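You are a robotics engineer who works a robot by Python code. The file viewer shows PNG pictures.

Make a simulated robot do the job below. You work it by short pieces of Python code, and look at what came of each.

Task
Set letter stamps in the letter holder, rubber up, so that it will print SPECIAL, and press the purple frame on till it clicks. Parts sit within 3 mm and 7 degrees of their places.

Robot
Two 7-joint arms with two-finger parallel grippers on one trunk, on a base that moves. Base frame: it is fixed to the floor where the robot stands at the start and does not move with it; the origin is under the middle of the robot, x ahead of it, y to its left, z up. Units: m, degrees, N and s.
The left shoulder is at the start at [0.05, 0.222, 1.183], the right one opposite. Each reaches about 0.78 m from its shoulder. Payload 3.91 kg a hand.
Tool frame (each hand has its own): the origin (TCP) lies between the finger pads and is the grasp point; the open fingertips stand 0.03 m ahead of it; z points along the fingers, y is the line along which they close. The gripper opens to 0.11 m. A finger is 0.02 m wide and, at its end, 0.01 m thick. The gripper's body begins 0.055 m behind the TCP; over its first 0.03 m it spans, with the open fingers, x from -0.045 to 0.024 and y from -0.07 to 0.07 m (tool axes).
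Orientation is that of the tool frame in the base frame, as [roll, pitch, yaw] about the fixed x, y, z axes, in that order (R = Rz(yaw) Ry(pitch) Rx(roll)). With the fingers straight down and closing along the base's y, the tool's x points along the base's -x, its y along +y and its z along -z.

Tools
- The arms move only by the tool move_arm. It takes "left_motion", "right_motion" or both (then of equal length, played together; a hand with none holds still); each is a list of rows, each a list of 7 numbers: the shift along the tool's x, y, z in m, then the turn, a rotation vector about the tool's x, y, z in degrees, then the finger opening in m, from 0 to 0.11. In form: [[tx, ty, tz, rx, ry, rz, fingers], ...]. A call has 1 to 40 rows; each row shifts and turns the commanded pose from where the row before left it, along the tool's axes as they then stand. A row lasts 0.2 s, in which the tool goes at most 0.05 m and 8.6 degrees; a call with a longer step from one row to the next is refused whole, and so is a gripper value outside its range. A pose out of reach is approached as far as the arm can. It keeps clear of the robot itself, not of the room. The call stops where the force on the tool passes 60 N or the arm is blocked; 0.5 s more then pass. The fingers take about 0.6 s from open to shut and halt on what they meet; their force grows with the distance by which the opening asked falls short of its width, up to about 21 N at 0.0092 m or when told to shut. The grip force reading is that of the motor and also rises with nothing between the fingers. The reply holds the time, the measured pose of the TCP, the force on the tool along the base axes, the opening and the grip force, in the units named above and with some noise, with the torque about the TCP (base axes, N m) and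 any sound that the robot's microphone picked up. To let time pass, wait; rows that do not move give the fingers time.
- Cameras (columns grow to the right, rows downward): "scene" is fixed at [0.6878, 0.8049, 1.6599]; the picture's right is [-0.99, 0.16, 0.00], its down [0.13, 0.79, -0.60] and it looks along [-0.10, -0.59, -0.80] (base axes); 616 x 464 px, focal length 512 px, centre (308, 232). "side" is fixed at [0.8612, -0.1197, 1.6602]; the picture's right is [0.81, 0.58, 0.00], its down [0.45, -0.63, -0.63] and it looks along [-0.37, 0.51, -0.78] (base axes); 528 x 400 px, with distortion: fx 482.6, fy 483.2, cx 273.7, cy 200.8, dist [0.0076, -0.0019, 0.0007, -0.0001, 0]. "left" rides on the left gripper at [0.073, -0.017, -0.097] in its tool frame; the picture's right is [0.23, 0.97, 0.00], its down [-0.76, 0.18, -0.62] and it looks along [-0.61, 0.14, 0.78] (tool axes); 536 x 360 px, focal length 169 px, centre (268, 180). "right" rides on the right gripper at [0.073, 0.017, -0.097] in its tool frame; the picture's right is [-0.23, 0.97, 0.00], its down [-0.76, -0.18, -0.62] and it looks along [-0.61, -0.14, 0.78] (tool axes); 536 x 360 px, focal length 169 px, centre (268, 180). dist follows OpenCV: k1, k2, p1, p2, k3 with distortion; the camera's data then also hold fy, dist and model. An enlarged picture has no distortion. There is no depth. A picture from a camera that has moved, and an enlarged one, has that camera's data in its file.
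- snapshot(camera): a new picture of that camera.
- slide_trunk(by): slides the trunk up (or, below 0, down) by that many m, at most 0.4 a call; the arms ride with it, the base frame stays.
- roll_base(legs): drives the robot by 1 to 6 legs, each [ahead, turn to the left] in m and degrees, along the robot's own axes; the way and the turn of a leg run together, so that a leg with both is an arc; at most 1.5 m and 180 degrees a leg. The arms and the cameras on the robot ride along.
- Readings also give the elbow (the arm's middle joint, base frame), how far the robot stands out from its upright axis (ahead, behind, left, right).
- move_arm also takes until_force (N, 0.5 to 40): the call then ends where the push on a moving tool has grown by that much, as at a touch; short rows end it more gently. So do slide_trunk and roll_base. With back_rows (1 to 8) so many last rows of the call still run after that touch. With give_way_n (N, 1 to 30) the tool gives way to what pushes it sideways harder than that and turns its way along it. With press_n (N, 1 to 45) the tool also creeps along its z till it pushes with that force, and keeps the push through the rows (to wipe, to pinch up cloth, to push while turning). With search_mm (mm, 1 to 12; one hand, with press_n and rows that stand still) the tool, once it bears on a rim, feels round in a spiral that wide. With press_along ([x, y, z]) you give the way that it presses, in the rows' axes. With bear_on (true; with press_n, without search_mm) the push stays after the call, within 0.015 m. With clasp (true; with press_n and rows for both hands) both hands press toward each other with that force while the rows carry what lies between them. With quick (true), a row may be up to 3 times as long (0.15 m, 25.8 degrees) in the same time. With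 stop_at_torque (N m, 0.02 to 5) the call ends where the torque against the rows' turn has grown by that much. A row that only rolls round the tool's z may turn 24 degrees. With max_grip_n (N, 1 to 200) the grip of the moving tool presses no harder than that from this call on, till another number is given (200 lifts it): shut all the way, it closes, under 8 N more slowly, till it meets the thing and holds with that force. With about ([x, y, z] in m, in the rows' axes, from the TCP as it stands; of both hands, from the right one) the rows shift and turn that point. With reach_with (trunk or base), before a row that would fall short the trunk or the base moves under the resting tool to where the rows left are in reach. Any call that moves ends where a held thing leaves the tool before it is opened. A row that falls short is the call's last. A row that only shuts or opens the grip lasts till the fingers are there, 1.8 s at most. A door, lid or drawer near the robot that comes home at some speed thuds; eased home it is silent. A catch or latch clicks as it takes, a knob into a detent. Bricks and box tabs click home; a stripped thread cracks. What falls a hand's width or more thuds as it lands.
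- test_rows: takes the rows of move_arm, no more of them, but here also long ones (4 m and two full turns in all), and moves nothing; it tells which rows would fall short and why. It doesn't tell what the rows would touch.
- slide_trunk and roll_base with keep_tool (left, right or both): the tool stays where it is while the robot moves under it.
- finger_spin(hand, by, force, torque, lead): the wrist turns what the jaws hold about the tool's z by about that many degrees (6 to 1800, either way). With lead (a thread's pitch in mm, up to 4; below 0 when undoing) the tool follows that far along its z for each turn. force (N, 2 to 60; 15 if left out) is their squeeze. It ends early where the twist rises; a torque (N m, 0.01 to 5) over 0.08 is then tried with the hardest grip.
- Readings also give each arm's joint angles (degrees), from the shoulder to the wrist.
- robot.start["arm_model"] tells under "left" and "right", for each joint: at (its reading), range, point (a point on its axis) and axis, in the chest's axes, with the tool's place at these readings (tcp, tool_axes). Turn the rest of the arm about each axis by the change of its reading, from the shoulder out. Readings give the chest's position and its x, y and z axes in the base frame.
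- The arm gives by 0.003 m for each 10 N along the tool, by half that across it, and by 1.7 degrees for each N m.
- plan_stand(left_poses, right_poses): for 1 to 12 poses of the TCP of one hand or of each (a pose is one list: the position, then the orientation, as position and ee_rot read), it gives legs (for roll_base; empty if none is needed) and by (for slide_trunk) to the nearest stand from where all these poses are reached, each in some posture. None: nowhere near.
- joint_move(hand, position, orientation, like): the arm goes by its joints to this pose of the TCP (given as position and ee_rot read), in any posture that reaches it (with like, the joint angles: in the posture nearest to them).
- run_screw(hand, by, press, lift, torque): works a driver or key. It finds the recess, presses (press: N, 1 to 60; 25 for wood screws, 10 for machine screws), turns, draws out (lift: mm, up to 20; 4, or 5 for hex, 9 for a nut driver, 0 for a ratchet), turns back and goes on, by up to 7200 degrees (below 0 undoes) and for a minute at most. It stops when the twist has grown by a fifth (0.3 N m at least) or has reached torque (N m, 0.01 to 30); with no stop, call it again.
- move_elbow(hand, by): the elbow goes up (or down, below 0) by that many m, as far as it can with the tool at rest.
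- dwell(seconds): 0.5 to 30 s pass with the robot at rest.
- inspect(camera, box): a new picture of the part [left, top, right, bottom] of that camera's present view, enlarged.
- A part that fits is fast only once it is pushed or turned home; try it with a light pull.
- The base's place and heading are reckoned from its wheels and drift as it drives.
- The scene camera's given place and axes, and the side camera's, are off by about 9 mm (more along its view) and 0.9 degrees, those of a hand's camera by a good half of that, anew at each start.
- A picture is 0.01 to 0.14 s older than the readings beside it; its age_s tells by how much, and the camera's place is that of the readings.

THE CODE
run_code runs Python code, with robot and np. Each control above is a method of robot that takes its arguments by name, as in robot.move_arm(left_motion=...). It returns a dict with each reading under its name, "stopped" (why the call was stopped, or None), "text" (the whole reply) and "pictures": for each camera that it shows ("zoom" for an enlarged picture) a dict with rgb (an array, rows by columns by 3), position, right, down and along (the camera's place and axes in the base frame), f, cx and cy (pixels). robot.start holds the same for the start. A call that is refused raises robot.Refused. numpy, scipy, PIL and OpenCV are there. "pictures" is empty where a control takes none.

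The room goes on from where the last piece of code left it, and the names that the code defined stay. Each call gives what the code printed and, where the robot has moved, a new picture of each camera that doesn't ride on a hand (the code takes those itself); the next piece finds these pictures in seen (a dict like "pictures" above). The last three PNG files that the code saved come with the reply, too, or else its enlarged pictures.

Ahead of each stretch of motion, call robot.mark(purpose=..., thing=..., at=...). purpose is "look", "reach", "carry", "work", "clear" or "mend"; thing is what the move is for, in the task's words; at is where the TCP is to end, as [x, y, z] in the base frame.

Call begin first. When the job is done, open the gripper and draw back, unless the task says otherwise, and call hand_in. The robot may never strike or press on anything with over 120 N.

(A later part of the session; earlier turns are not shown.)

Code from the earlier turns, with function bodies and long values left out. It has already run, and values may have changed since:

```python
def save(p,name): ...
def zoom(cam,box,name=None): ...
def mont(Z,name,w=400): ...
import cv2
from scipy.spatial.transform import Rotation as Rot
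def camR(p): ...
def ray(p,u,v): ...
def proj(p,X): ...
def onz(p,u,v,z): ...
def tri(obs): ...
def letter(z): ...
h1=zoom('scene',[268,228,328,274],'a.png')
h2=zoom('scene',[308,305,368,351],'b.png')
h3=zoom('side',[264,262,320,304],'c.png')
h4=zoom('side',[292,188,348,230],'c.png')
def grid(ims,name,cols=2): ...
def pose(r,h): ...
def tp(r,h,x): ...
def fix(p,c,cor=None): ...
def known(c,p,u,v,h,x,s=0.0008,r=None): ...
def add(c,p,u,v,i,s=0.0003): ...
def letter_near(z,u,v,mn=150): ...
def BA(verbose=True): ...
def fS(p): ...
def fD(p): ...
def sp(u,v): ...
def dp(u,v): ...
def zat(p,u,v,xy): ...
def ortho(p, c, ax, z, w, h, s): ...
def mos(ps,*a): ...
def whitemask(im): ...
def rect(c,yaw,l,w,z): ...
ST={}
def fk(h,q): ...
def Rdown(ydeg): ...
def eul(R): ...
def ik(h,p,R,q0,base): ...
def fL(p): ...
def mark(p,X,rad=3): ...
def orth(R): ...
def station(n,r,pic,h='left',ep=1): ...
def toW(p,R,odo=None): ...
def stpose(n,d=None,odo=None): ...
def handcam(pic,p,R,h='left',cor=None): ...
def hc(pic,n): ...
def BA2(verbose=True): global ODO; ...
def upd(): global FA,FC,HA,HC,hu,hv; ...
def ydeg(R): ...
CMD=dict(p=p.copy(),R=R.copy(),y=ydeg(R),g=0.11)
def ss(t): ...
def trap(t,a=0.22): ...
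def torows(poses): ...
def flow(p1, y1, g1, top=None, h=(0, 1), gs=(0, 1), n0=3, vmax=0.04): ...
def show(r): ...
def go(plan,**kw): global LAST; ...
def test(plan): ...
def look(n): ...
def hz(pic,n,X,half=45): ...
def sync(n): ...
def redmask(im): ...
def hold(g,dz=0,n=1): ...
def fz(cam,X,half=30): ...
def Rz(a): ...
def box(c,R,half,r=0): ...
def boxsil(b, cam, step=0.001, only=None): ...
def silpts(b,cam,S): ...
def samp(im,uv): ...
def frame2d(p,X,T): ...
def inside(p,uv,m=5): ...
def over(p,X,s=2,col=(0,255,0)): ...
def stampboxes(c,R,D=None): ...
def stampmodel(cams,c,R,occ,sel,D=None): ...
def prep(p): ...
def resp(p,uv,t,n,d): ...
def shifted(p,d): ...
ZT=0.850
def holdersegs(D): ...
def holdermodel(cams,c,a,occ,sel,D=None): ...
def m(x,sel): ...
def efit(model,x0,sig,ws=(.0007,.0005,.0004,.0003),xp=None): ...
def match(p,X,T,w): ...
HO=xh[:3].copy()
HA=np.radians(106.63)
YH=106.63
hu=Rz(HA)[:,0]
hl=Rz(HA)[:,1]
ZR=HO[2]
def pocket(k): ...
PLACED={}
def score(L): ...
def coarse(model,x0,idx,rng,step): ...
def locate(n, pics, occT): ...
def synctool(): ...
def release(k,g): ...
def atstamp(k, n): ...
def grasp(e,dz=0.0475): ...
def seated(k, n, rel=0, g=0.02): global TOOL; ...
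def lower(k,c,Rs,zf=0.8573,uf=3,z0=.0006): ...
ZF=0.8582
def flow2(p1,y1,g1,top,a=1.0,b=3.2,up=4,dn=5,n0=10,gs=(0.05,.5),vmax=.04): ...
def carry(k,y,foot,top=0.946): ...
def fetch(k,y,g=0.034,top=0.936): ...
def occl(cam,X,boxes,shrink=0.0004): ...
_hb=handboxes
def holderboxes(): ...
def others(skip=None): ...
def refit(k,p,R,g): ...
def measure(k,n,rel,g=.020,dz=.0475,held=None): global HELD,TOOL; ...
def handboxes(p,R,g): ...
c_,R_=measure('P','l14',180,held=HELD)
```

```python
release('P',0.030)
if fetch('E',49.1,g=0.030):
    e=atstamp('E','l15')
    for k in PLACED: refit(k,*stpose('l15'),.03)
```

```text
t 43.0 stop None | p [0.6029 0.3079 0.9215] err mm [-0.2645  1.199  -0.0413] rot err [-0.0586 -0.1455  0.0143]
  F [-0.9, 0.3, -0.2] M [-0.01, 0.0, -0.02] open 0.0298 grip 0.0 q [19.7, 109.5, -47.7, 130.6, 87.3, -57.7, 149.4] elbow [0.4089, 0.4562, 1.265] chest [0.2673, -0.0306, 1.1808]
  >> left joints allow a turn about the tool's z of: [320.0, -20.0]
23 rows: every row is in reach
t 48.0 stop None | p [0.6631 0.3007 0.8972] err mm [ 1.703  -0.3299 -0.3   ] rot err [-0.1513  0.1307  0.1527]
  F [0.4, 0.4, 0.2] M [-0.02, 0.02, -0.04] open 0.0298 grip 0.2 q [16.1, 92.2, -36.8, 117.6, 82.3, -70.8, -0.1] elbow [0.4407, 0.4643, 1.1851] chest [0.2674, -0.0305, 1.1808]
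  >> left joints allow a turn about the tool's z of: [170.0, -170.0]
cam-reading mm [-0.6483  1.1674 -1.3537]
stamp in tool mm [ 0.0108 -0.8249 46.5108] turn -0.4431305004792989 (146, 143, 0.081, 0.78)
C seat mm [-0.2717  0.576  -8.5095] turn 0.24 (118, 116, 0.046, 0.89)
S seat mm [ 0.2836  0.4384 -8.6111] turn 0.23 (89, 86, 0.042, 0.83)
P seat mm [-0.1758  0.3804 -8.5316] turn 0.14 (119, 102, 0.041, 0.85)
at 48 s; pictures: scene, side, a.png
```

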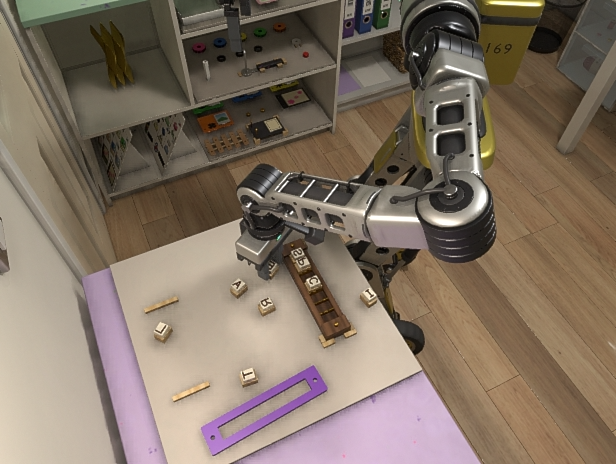

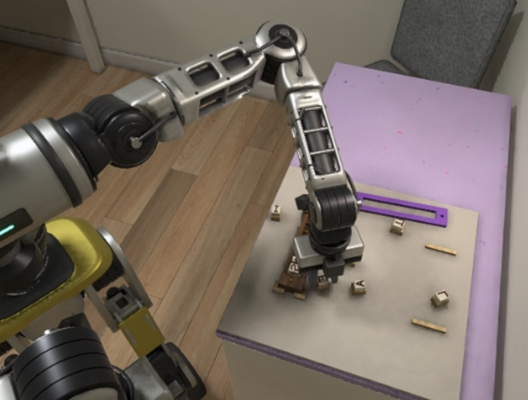

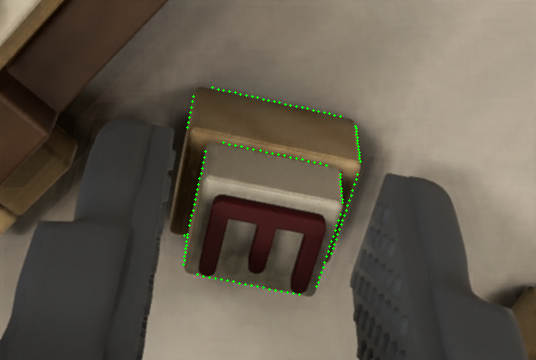

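```python
r=grasp(np.array([e[0]*.6,e[1]*.6,0.0469]))
if 0.017<r['left_opening']<0.021 and carry('E',YH+90,0.8705):
    c_,R_=measure('E','l16',180)
```

```text
t 49.2 stop None | p [0.6621 0.3021 0.8979] err mm [ 1.0404  1.446  -0.2   ] rot err [-0.1513  0.1307  0.1527]
  F [0.1, 0.2, 0.1] M [-0.02, 0.02, -0.01] open 0.0194 grip 21.0 q [16.2, 92.3, -36.7, 117.7, 82.4, -70.9, -0.1] elbow [0.4384, 0.4621, 1.1846] chest [0.2674, -0.0305, 1.1808]
  >> left joints allow a turn about the tool's z of: [170.0, -170.0]
24 rows: every row is in reach
t 54.5 stop None | p [0.5992 0.3298 0.9191] err mm [2.0306 1.2463 1.1   ] rot err [-0.      0.      0.3227]
  F [-0.8, -0.3, -0.1] M [-0.03, 0.01, -0.03] open 0.0194 grip 21.2 q [18.2, 113.7, -50.7, 128.9, 89.9, -52.4, 144.5] elbow [0.403, 0.4494, 1.2873] chest [0.2673, -0.0305, 1.1808]
  >> left joints allow a turn about the tool's z of: [310.0, -20.0]
cam-reading mm [-0.7828  0.9508 -0.5553]
tool vs readings mm [-1.1044 -0.9145 -0.3002] deg [ 0.0878  0.0337 -0.152 ] | in hand mm [ 0.0594  0.0064 -0.2589] deg [ 0.0226 -0.1275 -0.047 ] (891, 857, 0.08, 0.8)
foot vs pocket (along, across, up) mm [ 0.6224 -0.7376  4.4635] turn [-0.0188 -0.2003  0.1622]
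at 54 s; pictures: scene, side, a.png
```

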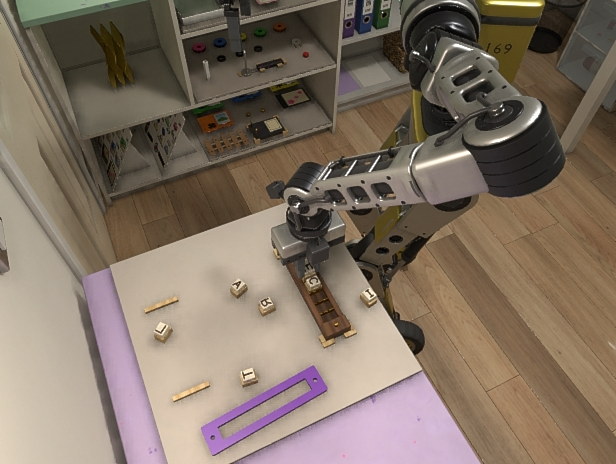

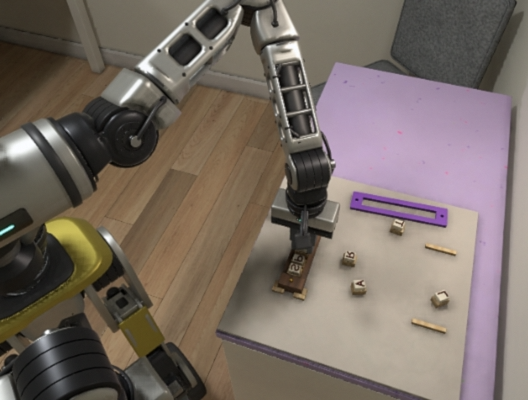

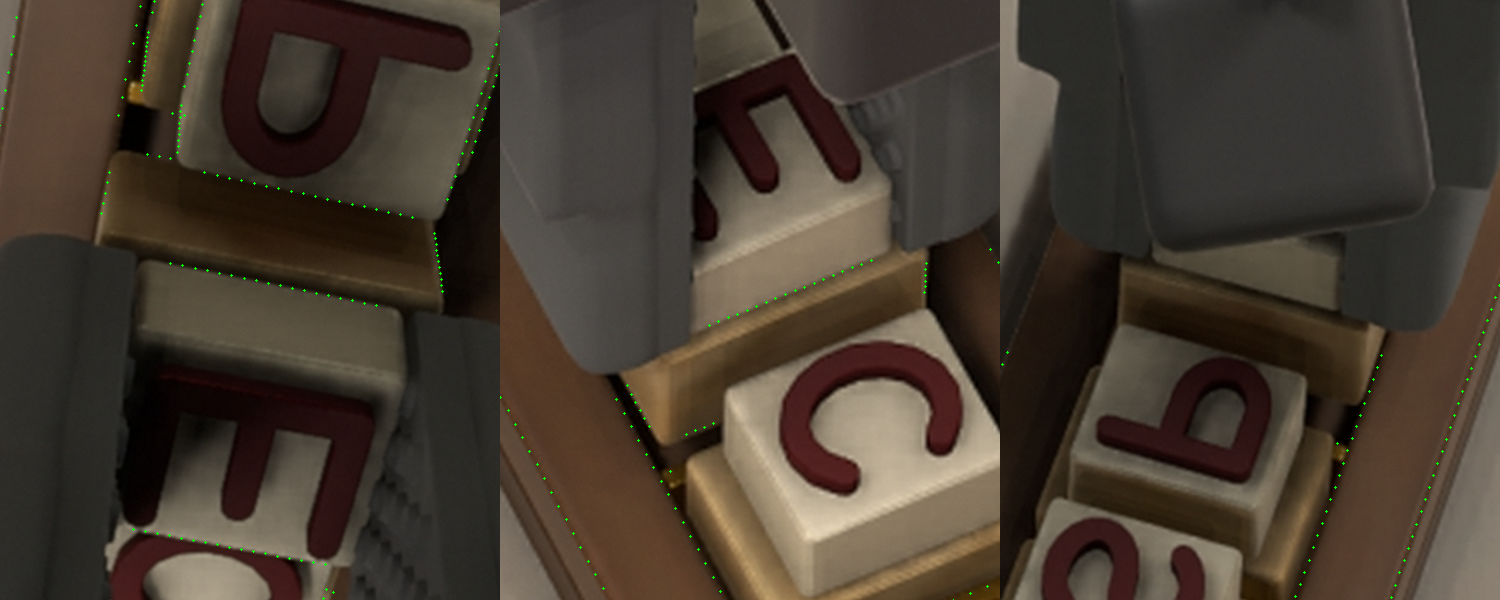

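```python
r=lower('E',c_+hl*.00035-hu*.0001,R_,zf=0.8568);c_,R_=measure('E','l17',180,held=HELD)
```

```text
t 56.1 stop stopped in row 6 (left hand): the force on the tool changed by as much as was asked; the commanded pose now lies on the row's line, as far along as the tool got | p [0.5975 0.3294 0.9127] err mm [0.0123 0.6585 8.6588] rot err [ 0.0558 -0.0915  0.1695]
  F [-0.2, -0.1, -0.1] M [-0.01, 0.0, 0.01] open 0.0194 grip 20.5 q [17.6, 112.9, -50.9, 128.8, 88.7, -52.1, 145.2] elbow [0.4046, 0.4526, 1.2811] chest [0.2674, -0.0305, 1.1808]
  >> left joints allow a turn about the tool's z of: [310.0, -20.0]
  >> stopped in row 6 (left hand): the force on the tool changed by as much as was asked; the commanded pose now lies on the row's line, as far along as the tool got
10 rows; tcp sank mm [-0.2095  0.047  -5.8221]
cam-reading mm [ 0.0871 -0.6961  1.2587]
tool vs readings mm [-0.154  -0.654  -0.2546] deg [ 0.0805  0.0246 -0.0945] | in hand mm [ 0.2073 -0.0576 -0.4621] deg [ 0.0372 -0.1423 -0.0963] (854, 831, 0.071, 0.84)
foot vs pocket (along, across, up) mm [-0.3488 -0.2431 -0.7808] turn [-0.0619 -0.2151  0.16  ]
at 56 s; pictures: scene, side, a.png
```

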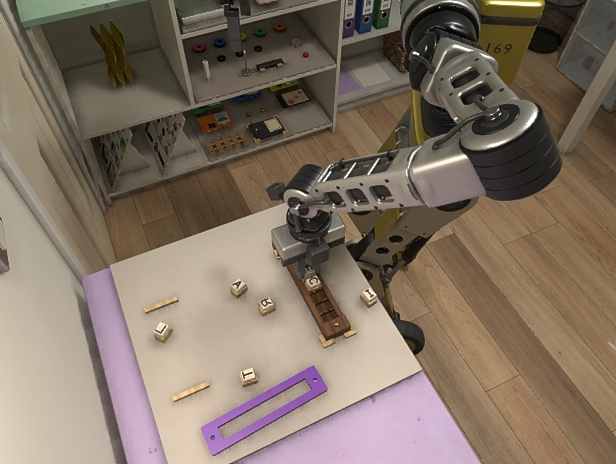

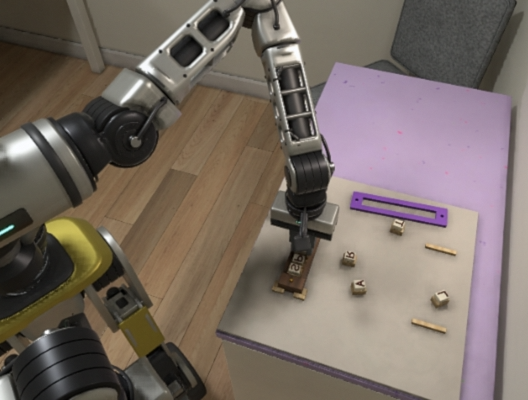

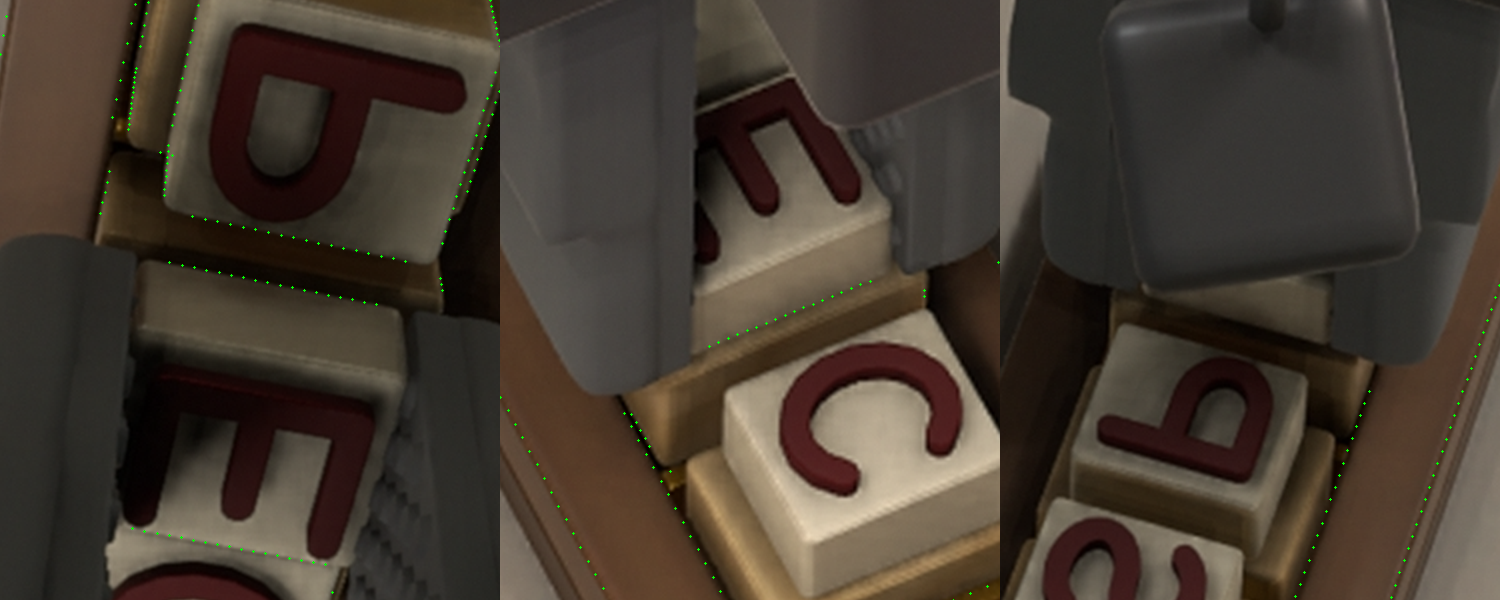

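```python
r=lower('E',c_-hu*.0001,R_,zf=0.8565,z0=-.0003);c_,R_=measure('E','l18',180,held=HELD)
```

```text
t 57.3 stop stopped in row 4 (left hand): the force on the tool changed by as much as was asked; the commanded pose now lies on the row's line, as far along as the tool got | p [0.5976 0.3296 0.9126] err mm [0.5751 0.8413 9.0619] rot err [ 0.0476 -0.0642  0.2187]
  F [0.1, 0.4, -0.4] M [-0.02, -0.03, -0.01] open 0.0194 grip 21.3 q [17.6, 112.9, -50.9, 128.7, 88.7, -52.1, 145.2] elbow [0.4046, 0.4526, 1.2811] chest [0.2674, -0.0305, 1.1808]
  >> left joints allow a turn about the tool's z of: [310.0, -20.0]
  >> stopped in row 4 (left hand): the force on the tool changed by as much as was asked; the commanded pose now lies on the row's line, as far along as the tool got
8 rows; tcp sank mm [ 0.2137  1.2017 -0.4748]
cam-reading mm [ 0.089  -0.5838  1.2661]
tool vs readings mm [-0.5284 -1.0814 -0.7669] deg [-0.0704 -0.0159 -0.1259] | in hand mm [ 0.2086 -0.1389 -0.4179] deg [ 0.0494 -0.1046 -0.1267] (846, 808, 0.059, 0.86)
foot vs pocket (along, across, up) mm [-0.5619 -0.0147 -1.433 ] turn [-0.074  -0.0252  0.1631]
at 57 s; pictures: scene, side, a.png
```

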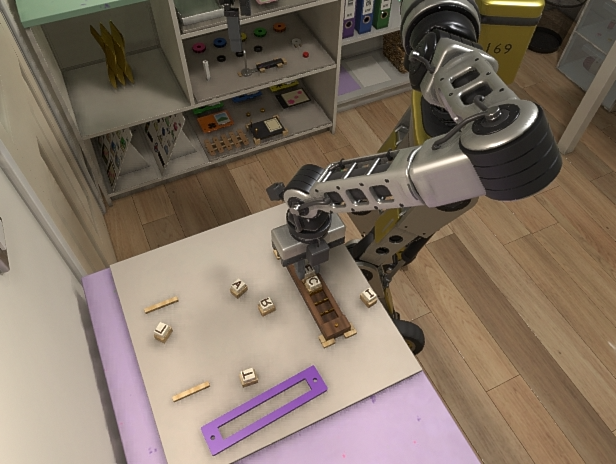

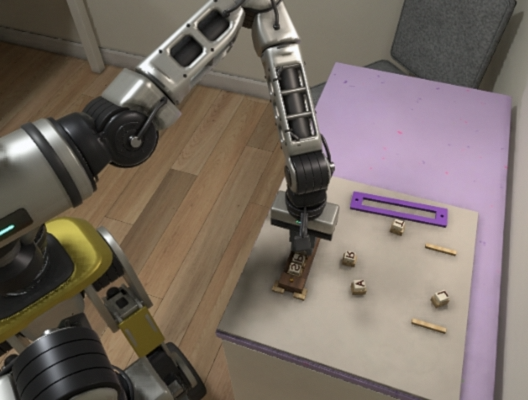

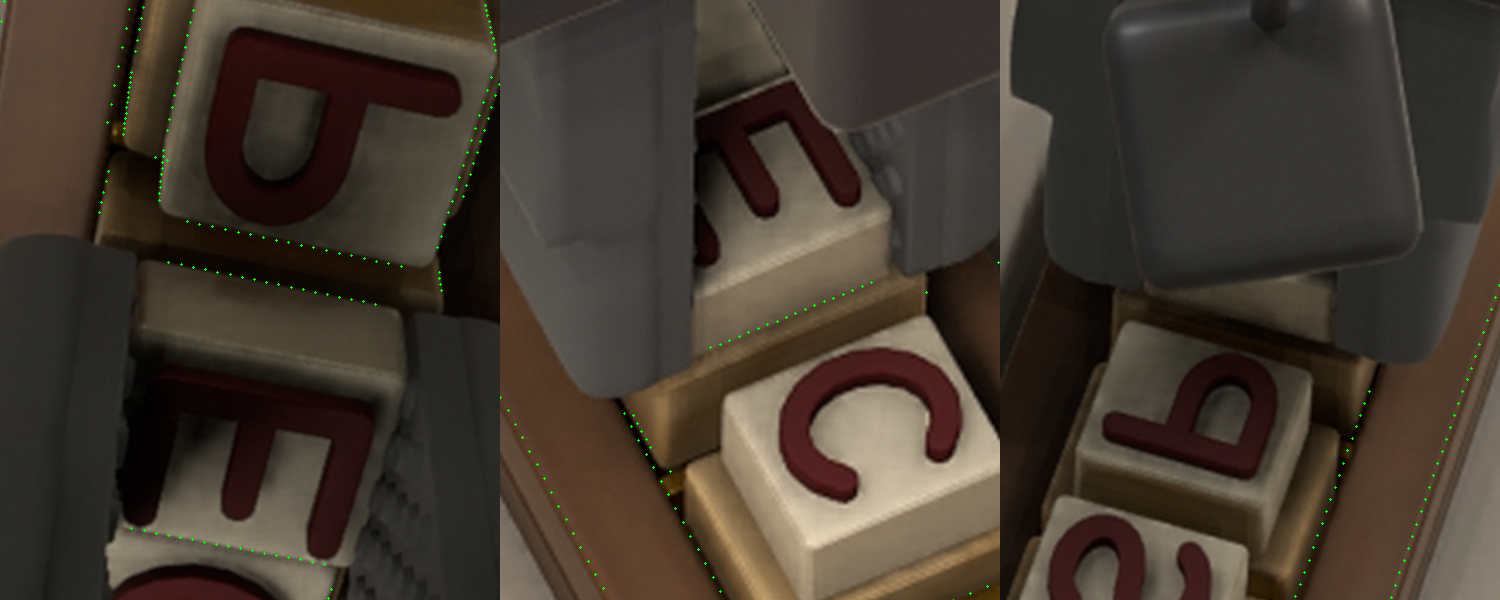

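```python
def reholder(p,R,g,extra=[],show_=False):
    global HO,HA,hu,hl,YH
    cams=[f(fz(c,HO+hu*s,34)) for c,f in(('scene',fS),('side',fD)) for s in(-.075,0,.075)]
    occ=handboxes(p,R,g)+others()+extra
    def m(x,sel): return holdermodel(cams,np.r_[x[:2],ZR],x[2],occ,sel)
    x0=np.r_[HO[:2],HA];x=coarse(m,x0,[0,1],[.0009,.0009],.0003);x,sd,q,Ls=efit(m,x,[.001,.001,.01],ws=(.0004,.0003,.0003),xp=x0)
    print('holder moved mm',Rz(HA).T@np.r_[x[:2]-HO[:2],0]*1000,'deg',round(np.degrees(x[2]-HA),2),'sd',sd[:2]*1000,q)
    dR=Rz(x[2]-HA);H1_=np.r_[x[:2],ZR]
    for k,(c,Rk) in PLACED.items(): PLACED[k]=(H1_+dR@(c-HO),dR@Rk)
    HO=H1_;HA=x[2];YH=np.degrees(HA);hu=Rz(HA)[:,0];hl=Rz(HA)[:,1]
    if show_: grid([over(p_,X,1) for p_,X,T in Ls],'b.png',3)
HO0=HO.copy();HA0=HA
reholder(*TOOL,.02,stampboxes(c_,R_),True)
for k in PLACED: refit(k,*TOOL,.02)
c_,R_=measure('E','l18',180,held=HELD)
```

```text
holder moved mm [ 0.1413 -0.2812  0.    ] deg 0.17 sd [0.0279 0.0351] (833, 830, 0.13, 0.55)
C seat mm [ 0.1161  0.4965 -8.5694] turn 0.28 (119, 114, 0.057, 0.89)
S seat mm [ 0.5159  0.2286 -8.4497] turn -0.36 (115, 113, 0.098, 0.73)
P seat mm [ 0.0881  0.2516 -8.5669] turn -0.28 (43, 41, 0.077, 0.93)
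cam-reading mm [ 0.089  -0.5838  1.2661]
tool vs readings mm [-0.0597 -0.6453 -0.2381] deg [ 0.1191  0.0827 -0.004 ] | in hand mm [ 0.2436 -0.0618 -0.4904] deg [ 0.0635 -0.1132 -0.1799] (860, 847, 0.061, 0.81)
foot vs pocket (along, across, up) mm [-0.2827 -0.13   -0.8325] turn [-0.0488 -0.2437  0.1636]
at 57 s; pictures: b.png, a.png
```

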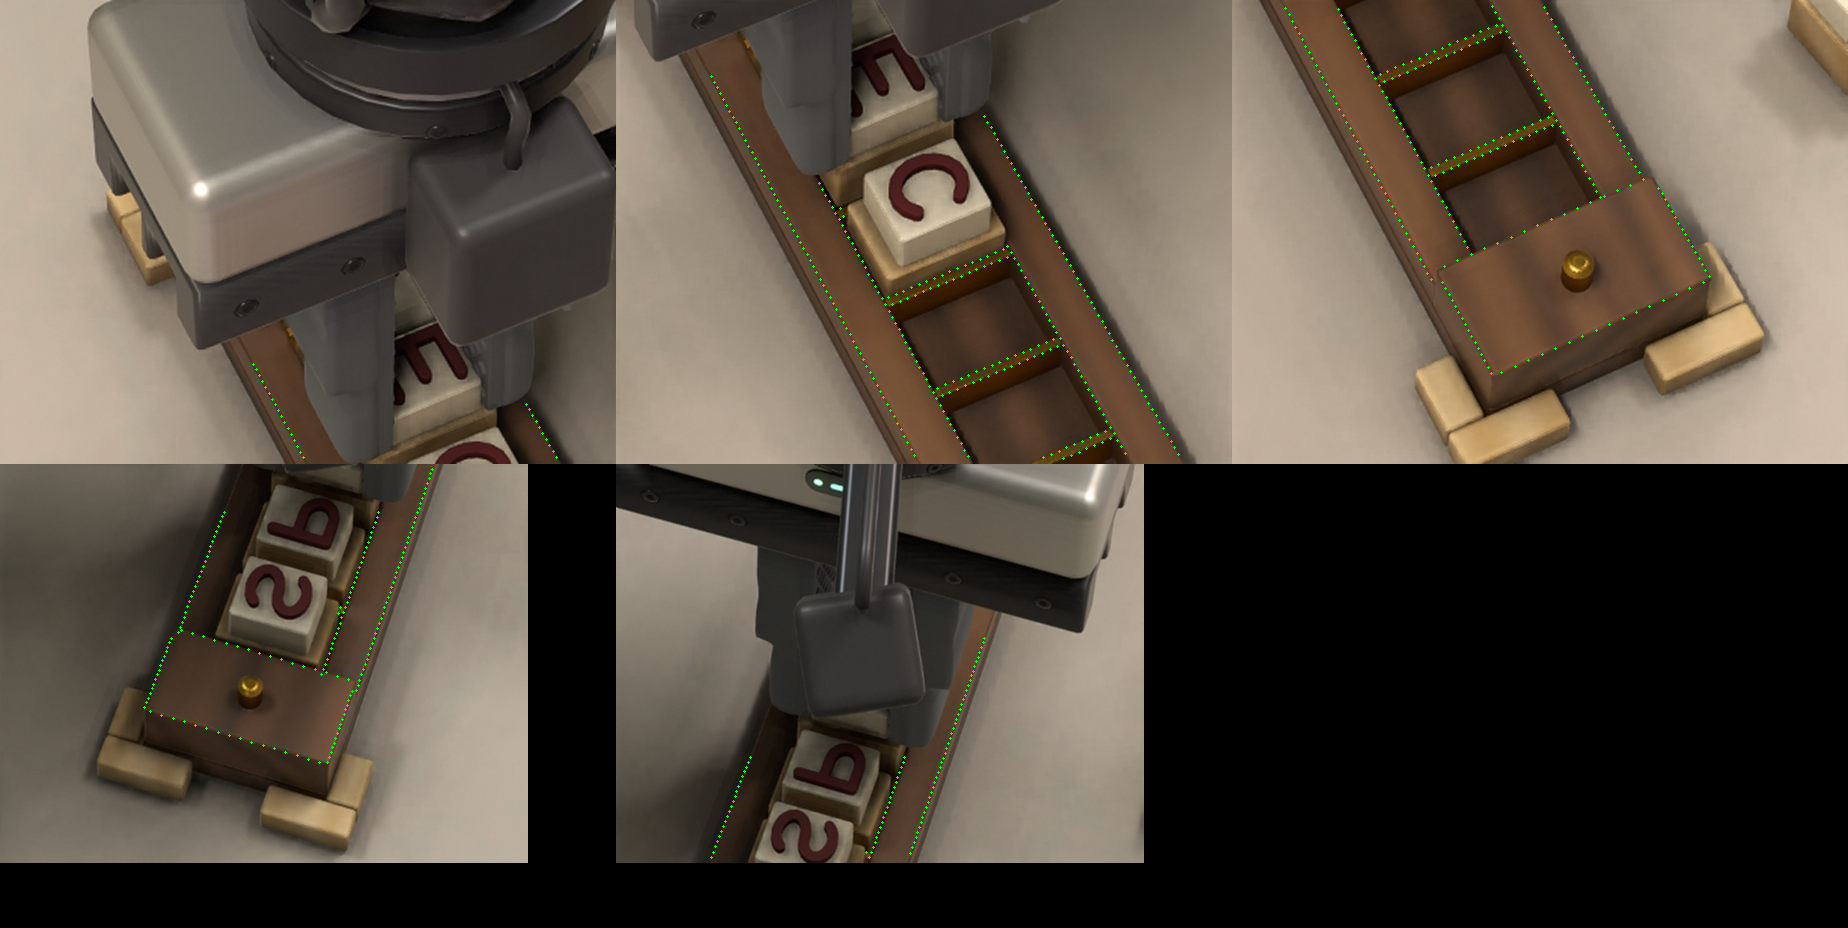

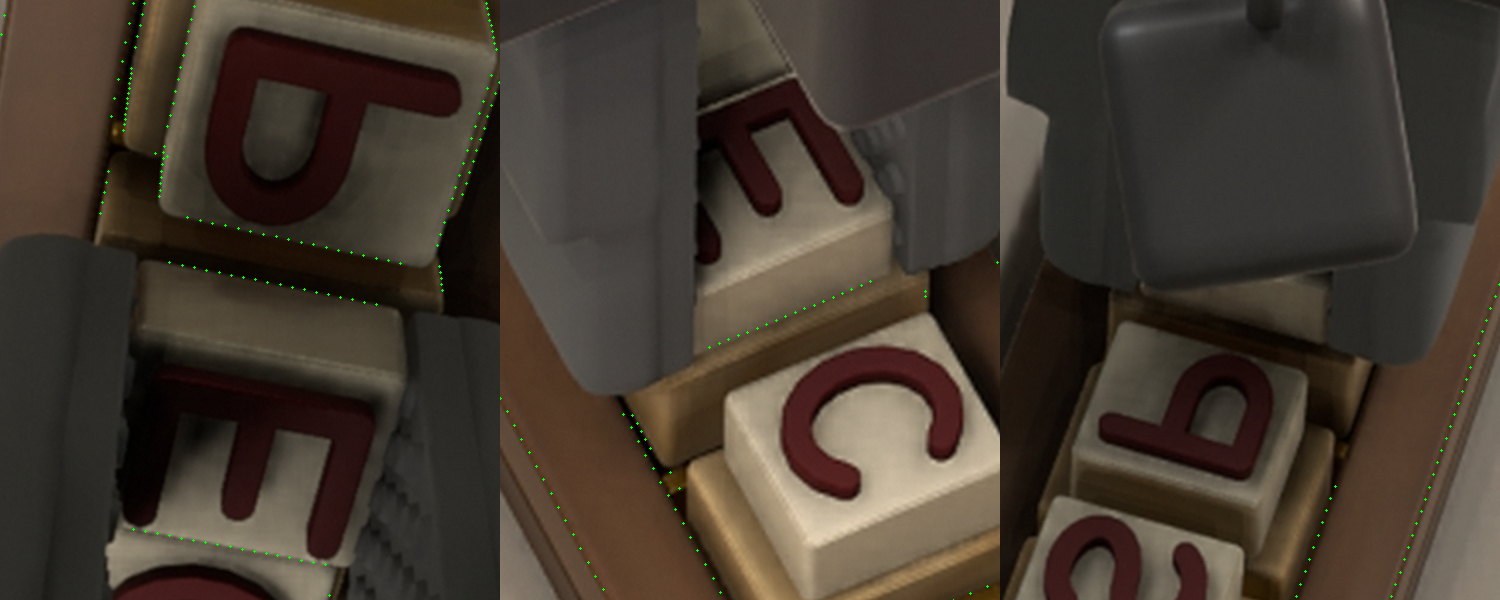

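```python
REF={('scene',-1):h1,('scene',1):h2,('side',-1):h3,('side',1):h4}
def feat(o):
    a=cv2.GaussianBlur(np.log(o.astype(np.float32)+15),(0,0),1.5);return np.concatenate([cv2.Sobel(a,-1,1,0),cv2.Sobel(a,-1,0,1)],2)
def endshift(c,sg,ims=None):
    f=fS if c=='scene' else fD;X=HO0+Rz(HA0)[:,0]*sg*.089+[0,0,.0063];z=fz(c,X+[0,0,.003],30)
    a=ortho(f(REF[c,sg]),X,HA0,X[2],.034,.056,10000);b=ortho(f(z),X,HA0,X[2],.034,.056,10000)
    A=feat(a)[30:-30,30:-30];B=feat(b);m=np.zeros(A.shape[:2],np.float32);m[:]=1
    s=sum(cv2.matchTemplate(np.ascontiguousarray(B[...,i]),np.ascontiguousarray(A[...,i]),cv2.TM_CCORR) for i in range(6))
    j,i=np.unravel_index(s.argmax(),s.shape);q=s.max()/np.sqrt((A**2).sum()*(B[j:j+A.shape[0],i:i+A.shape[1]]**2).sum())
    if ims is not None: ims+=[a,b]
    return np.array([i-30,30-j])*1e-4,q
ims=[]
for c in('scene','side'):
    for sg in(-1,1): d,q=endshift(c,sg,ims);print(c,sg,d*1000,round(float(q),2))
grid(ims[2:6],'a.png',4)
```

```text
scene -1 [ 0.9 -1.5] 0.03
scene 1 [0.2 0.3] 0.91
side -1 [ 0.3 -0.6] 0.67
side 1 [-2.  -1.9] 0.06
at 57 s; pictures: a.png
```

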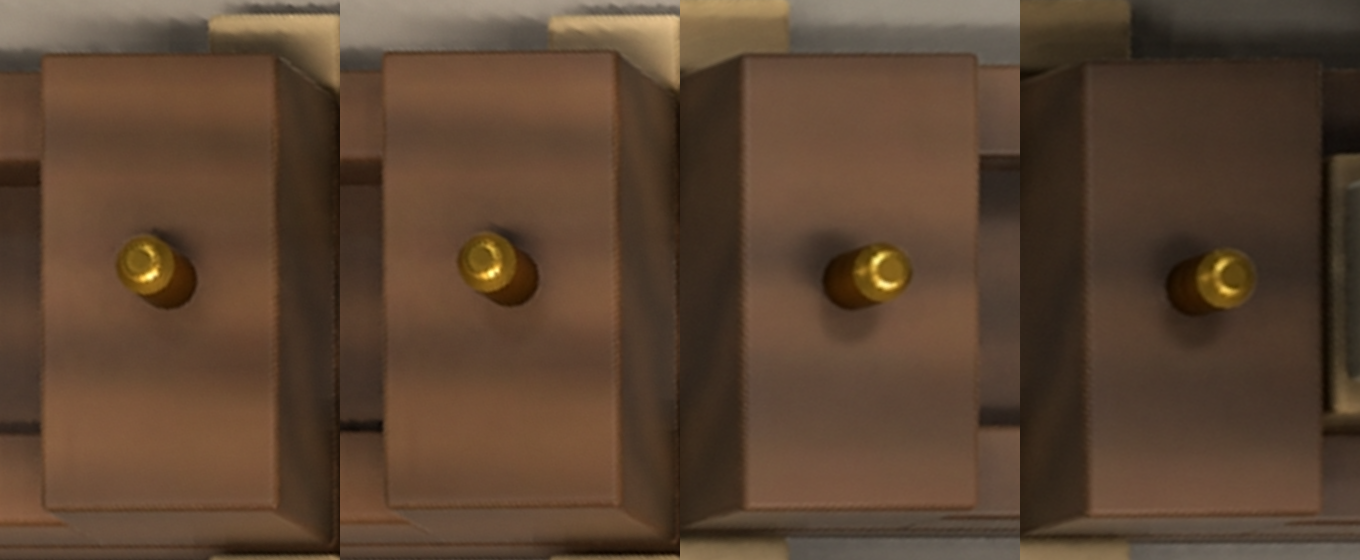

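```python
def setholder(d1,d2):
    global HO,HA,hu,hl,YH
    a=HA0+(d2[1]-d1[1])/.178;H1_=HO0+Rz(HA0)@np.r_[(np.array(d1)+d2)/2,0];dR=Rz(a-HA)
    for k,(c,Rk) in PLACED.items(): PLACED[k]=(H1_+dR@(c-HO),dR@Rk)
    HO=H1_;HA=a;YH=np.degrees(HA);hu=Rz(HA)[:,0];hl=Rz(HA)[:,1]
def reholder():
    D={}
    for sg in(-1,1):
        r=[endshift(c,sg) for c in('scene','side')];g=[(d,q) for d,q in r if q>.5]
        D[sg]=np.mean([d for d,q in g],0) if g else None
    print('holder ends mm',{k:None if v is None else v*1000 for k,v in D.items()})
    if all(v is not None for v in D.values()): setholder(D[-1],D[1])
reholder()
for k in PLACED: refit(k,*TOOL,.02)
c_,R_=measure('E','l18',180,held=HELD)
def lower(k,c,Rs,zf=0.8568,uf=3,pre=(.0006,)):
    synctool();p,R=TOOL;y=CMD['y'];z0=pre[-1]
    dy=(YH-90-np.degrees(np.arctan2(Rs[1,0],Rs[0,0]))+90)%180-90
    d=pocket(k)-c;d[2]=0;dz=c[2]-zf;R1=Rz(np.radians(dy))@R
    n=int(np.ceil((dz-.0036-z0)/.0018));zs=list(pre)+list(z0+(dz-.0036-z0)*np.arange(1,n+1)/n)+[dz-.0024,dz-.0012,dz]
    r=go(([(p+d*(0 if i==0 and len(pre)>1 else 1)-[0,0,z],R1,CMD['g']) for i,z in enumerate(zs)],y+dy),until_force=uf);print(len(zs),'rows; shift',Rz(HA).T@d*1000);return r
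r=lower('E',c_-hu*.00025,R_,zf=0.8565,pre=(-.0018,-.0018));reholder();c_,R_=measure('E','l19',180,held=HELD)
```

```text
holder ends mm {-1: array([ 0.3, -0.6]), 1: array([0.2, 0.3])}
C seat mm [ 0.0284  0.374  -8.5658] turn 0.22 (119, 115, 0.071, 0.89)
S seat mm [ 0.39    0.2269 -8.4715] turn -0.4 (115, 112, 0.098, 0.8)
P hidden
cam-reading mm [ 0.089  -0.5838  1.2661]
tool vs readings mm [-0.1298 -0.5909 -0.2565] deg [0.1253 0.0999 0.0496] | in hand mm [ 0.3019 -0.1013 -0.5797] deg [ 0.0763 -0.1044 -0.2145] (856, 847, 0.061, 0.81)
foot vs pocket (along, across, up) mm [-0.3693 -0.1922 -0.7618] turn [-0.0472 -0.2459  0.1365]
t 60.0 stop stopped in row 10 (left hand): the force on the tool changed by as much as was asked; the commanded pose now lies on the row's line, as far along as the tool got | p [0.5967 0.3296 0.9053] err mm [-0.4489  0.352   1.8791] rot err [-0.2232 -0.0969 -0.4527]
  F [0.2, 1.1, 0.6] M [-0.01, 0.0, -0.02] open 0.0191 grip 21.1 q [16.9, 111.8, -51.5, 128.3, 87.1, -51.4, 145.5] elbow [0.4071, 0.4517, 1.2741] chest [0.2673, -0.0305, 1.1808]
  >> left joints allow a turn about the tool's z of: [310.0, -20.0]
  >> stopped in row 10 (left hand): the force on the tool changed by as much as was asked; the commanded pose now lies on the row's line, as far along as the tool got
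10 rows; shift [0.6193 0.1922 0.    ]
holder ends mm {-1: array([ 0.3, -0.5]), 1: array([0.2, 0.3])}
cam-reading mm [0.0514 0.2441 1.0672]
tool vs readings mm [ 0.3611 -0.6593 -0.8446] deg [0.0688 0.0479 0.0988] | in hand mm [ 0.1277 -0.1652 -0.5166] deg [ 0.0789 -0.0977 -0.2255] (771, 760, 0.059, 0.81)
foot vs pocket (along, across, up) mm [ 0.1199  0.0236 -8.8119] turn [-0.0058 -0.0642 -0.3057]
at 60 s; pictures: scene, side, a.png
```

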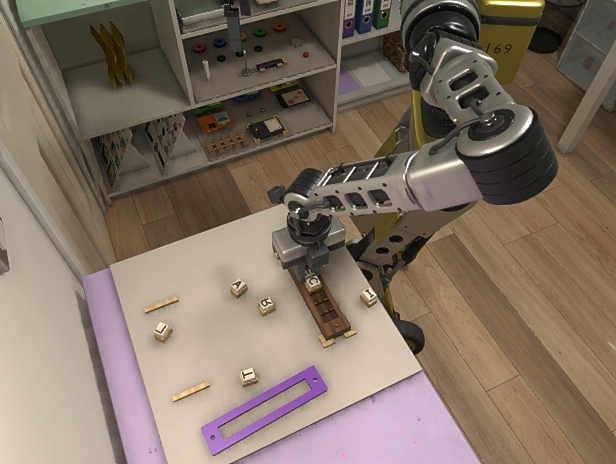

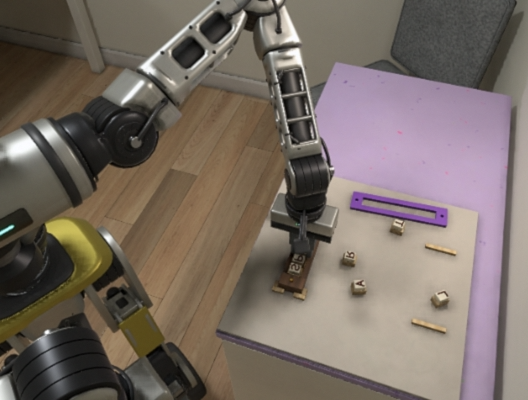

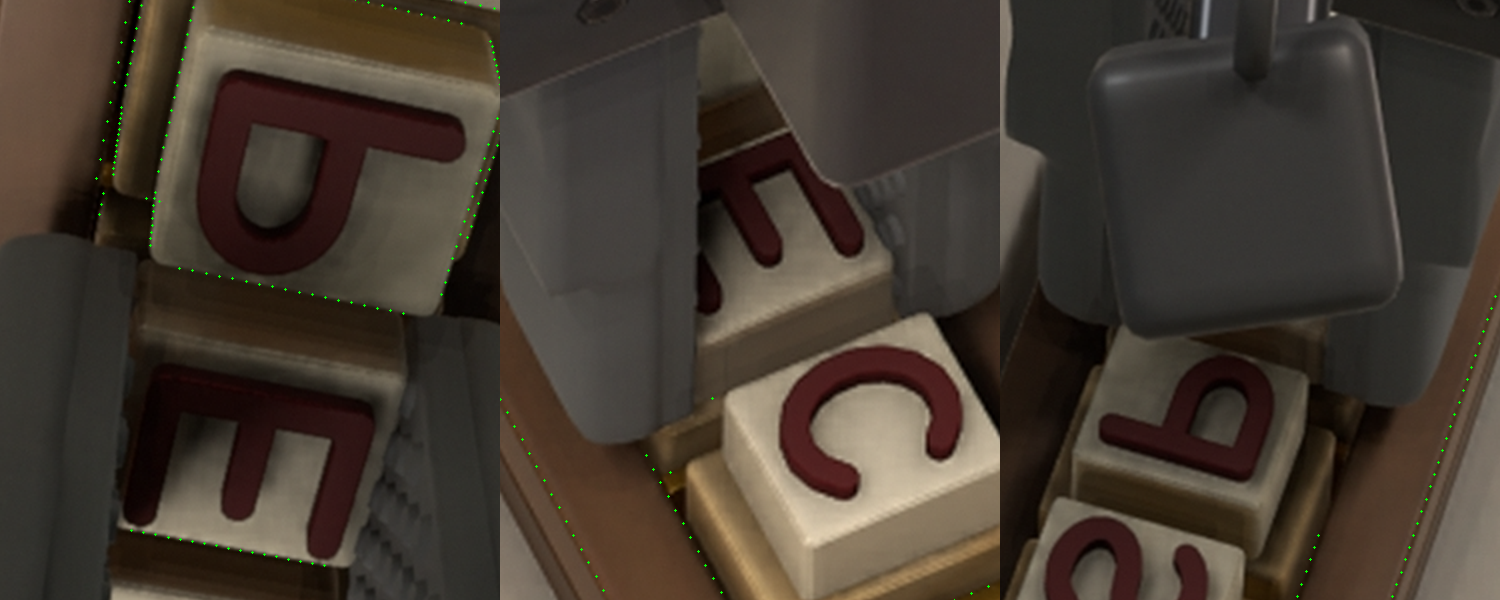

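```python
def stampfit(k):
    cams=[fS(fz('scene',np.r_[ST[k][:2],.865])),fD(fz('side',np.r_[ST[k][:2],.865],28))];occ=handboxes(*TOOL,.02)
    def m(x,sel): return stampmodel(cams,x[:3],Rz(x[3]),occ,sel)
    x0=np.r_[ST[k][:2],ZT,ST[k][2]];x,sd,q,Ls=efit(m,x0,[.002,.002,.0003,.05]);print(k,(x[:2]-x0[:2])*1000,np.degrees(x[3]),q);return x
x=stampfit('I')
if np.linalg.norm(x[:2]-ST['I'][:2])<.0015: ST[ 'I']=x[[0,1,3]]
release('E',0.030)
if fetch('I',np.degrees(ST['I'][2])+180):
    e=atstamp('I','l20');reholder()
    for k in PLACED: refit(k,*stpose('l20'),.034)
```

```text
I [-0.3154 -0.213 ] -62.84820364483535 (157, 148, 0.065, 0.83)
t 61.4 stop None | p [0.5972 0.3309 0.9198] err mm [ 0.1203  1.8344 -1.189 ] rot err [-0.0149 -0.185  -0.1036]
  F [1.1, 0.1, -0.9] M [0.01, 0.04, -0.01] open 0.0303 grip 0.1 q [18.3, 114.1, -50.6, 129.3, 90.0, -52.4, 144.0] elbow [0.4014, 0.4523, 1.2871] chest [0.2673, -0.0306, 1.1808]
  >> left joints allow a turn about the tool's z of: [310.0, -60.0]
15 rows: every row is in reach
t 64.8 stop None | p [0.4965 0.3843 0.8982] err mm [-0.0959  0.2813  0.7   ] rot err [-0.0019  0.2236 -0.1993]
  F [0.5, -0.4, 0.2] M [0.03, -0.04, 0.0] open 0.0339 grip 0.0 q [25.9, 127.6, -81.4, 134.5, 84.2, -32.9, 52.9] elbow [0.3495, 0.4323, 1.3324] chest [0.2673, -0.0306, 1.1808]
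  >> left joints allow a turn about the tool's z of: [360.0, -120.0]
cam-reading mm [ 0.5277  0.3631 -0.2142]
stamp in tool mm [-0.7296 -0.1012 48.0529] turn 0.02132878880752287 (169, 167, 0.059, 0.84)
holder ends mm {-1: array([ 0.25, -0.5 ]), 1: array([0.25, 0.25])}
C seat mm [ 0.0895  0.3591 -8.4405] turn -0.09 (218, 210, 0.063, 0.86)
S seat mm [ 0.5863  0.3209 -8.5549] turn -0.05 (206, 202, 0.07, 0.81)
P seat mm [ 0.2804  0.284  -8.5466] turn -0.2 (188, 168, 0.052, 0.85)
E seat mm [ 0.3084  0.0014 -8.4444] turn -0.11 (187, 167, 0.071, 0.82)
at 65 s; pictures: scene, side, a.png
```

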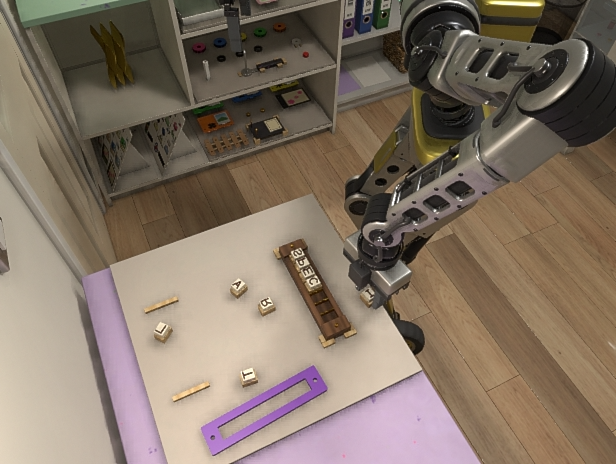

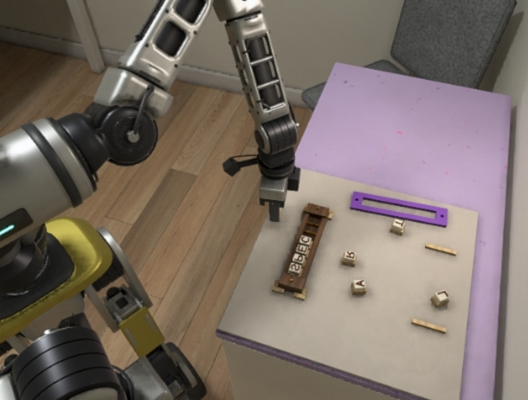

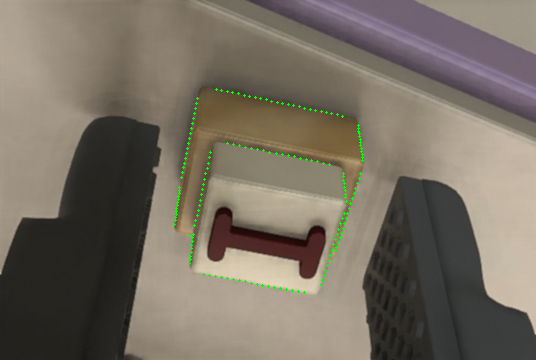

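```python
r=grasp(np.array([e[0]*.6,e[1]*.6,0.0478]))
if 0.017<r['left_opening']<0.021 and carry('I',YH+90,0.8700):
    c_,R_=measure('I','l21',180)
```

```text
t 66.3 stop None | p [0.4972 0.3862 0.8983] err mm [0.1984 2.0313 1.1   ] rot err [-0.0019  0.2236 -0.1993]
  F [-0.2, -0.7, 0.4] M [0.02, 0.03, 0.01] open 0.0192 grip 20.7 q [25.8, 127.6, -81.5, 134.2, 84.5, -32.8, 52.5] elbow [0.3495, 0.4323, 1.3324] chest [0.2674, -0.0305, 1.1808]
  >> left joints allow a turn about the tool's z of: [360.0, -120.0]
17 rows: every row is in reach
t 70.0 stop None | p [0.585  0.3718 0.9184] err mm [0.5178 0.8246 0.9   ] rot err [ 0.1627  0.1534 -0.2186]
  F [0.3, 0.0, 0.1] M [0.0, 0.03, 0.01] open 0.0192 grip 20.4 q [12.9, 121.5, -55.1, 125.7, 97.6, -41.8, 132.6] elbow [0.4007, 0.4367, 1.3223] chest [0.2674, -0.0305, 1.1813]
  >> left joints allow a turn about the tool's z of: [300.0, -40.0]
cam-reading mm [ 0.0983  0.3499 -1.4526]
tool vs readings mm [-0.4378 -0.8322  0.1592] deg [0.2197 0.1835 0.0363] | in hand mm [ 0.4144  0.1425 -0.816 ] deg [ 0.0099 -0.2108  0.0131] (1624, 1617, 0.073, 0.79)
foot vs pocket (along, across, up) mm [0.0735 0.1466 4.3305] turn [ 0.2058 -0.6584 -0.2648]
at 70 s; pictures: scene, side, a.png
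```

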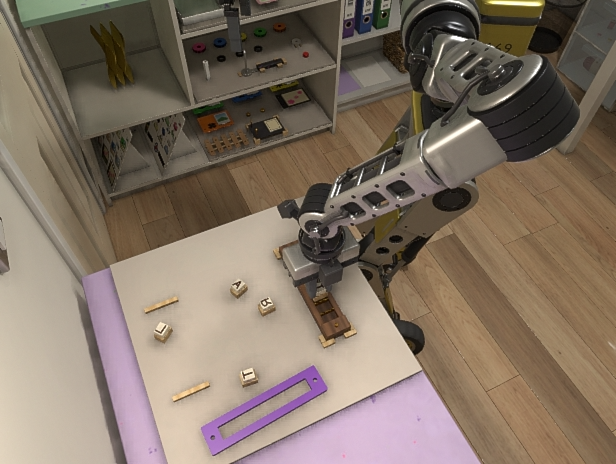

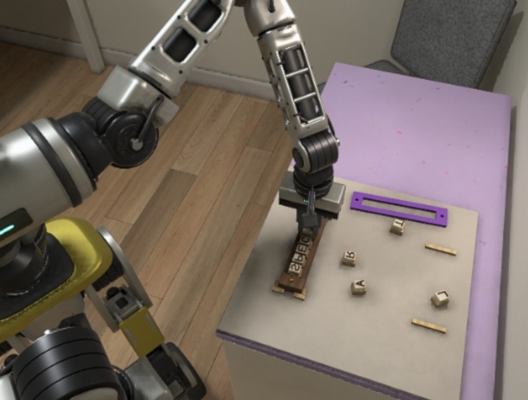

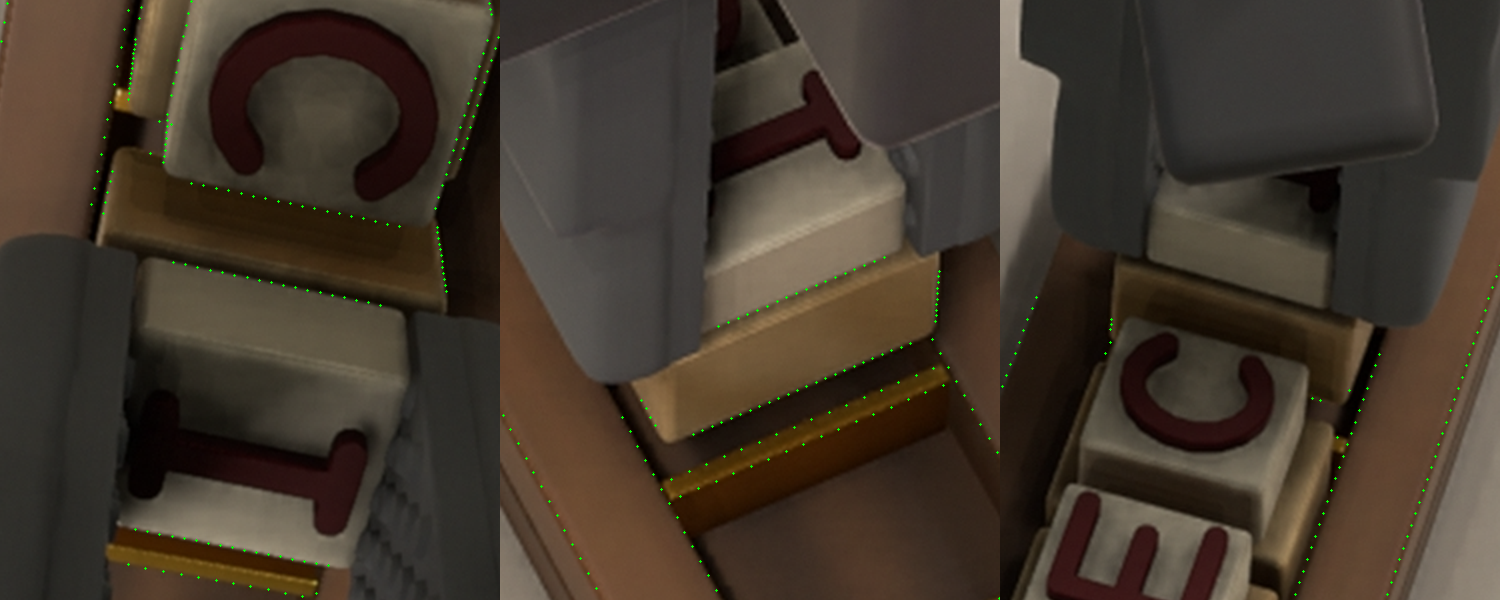

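```python
r=lower('I',c_-hu*.0003+hl*.00005,R_);reholder();c_,R_=measure('I','l22',180,held=HELD)
```

```text
t 72.6 stop stopped in row 10 (left hand): the force on the tool changed by as much as was asked; the commanded pose now lies on the row's line, as far along as the tool got | p [0.5847 0.3716 0.9059] err mm [-0.036   0.1856  2.415 ] rot err [-0.1728 -0.28    0.2685]
  F [-0.4, 0.4, -0.6] M [-0.01, -0.04, 0.04] open 0.0192 grip 21.5 q [11.4, 119.4, -55.2, 124.9, 94.9, -40.9, 135.0] elbow [0.4054, 0.4396, 1.3117] chest [0.2673, -0.0305, 1.1813]
  >> left joints allow a turn about the tool's z of: [300.0, -90.0]
  >> stopped in row 10 (left hand): the force on the tool changed by as much as was asked; the commanded pose now lies on the row's line, as far along as the tool got
10 rows; shift [ 0.2265 -0.1966  0.    ]
holder ends mm {-1: array([ 0.3, -0.6]), 1: array([0.2, 0.2])}
cam-reading mm [ 1.162   0.9288 -0.6579]
tool vs readings mm [-0.3662 -0.931  -0.2942] deg [0.1902 0.1436 0.0823] | in hand mm [ 0.2743  0.1158 -0.678 ] deg [ 0.0031 -0.1944  0.0357] (1511, 1508, 0.078, 0.77)
foot vs pocket (along, across, up) mm [ 0.0844 -0.1826 -8.363 ] turn [ 0.1128 -0.6054  0.2577]
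at 73 s; pictures: scene, side, a.png
```

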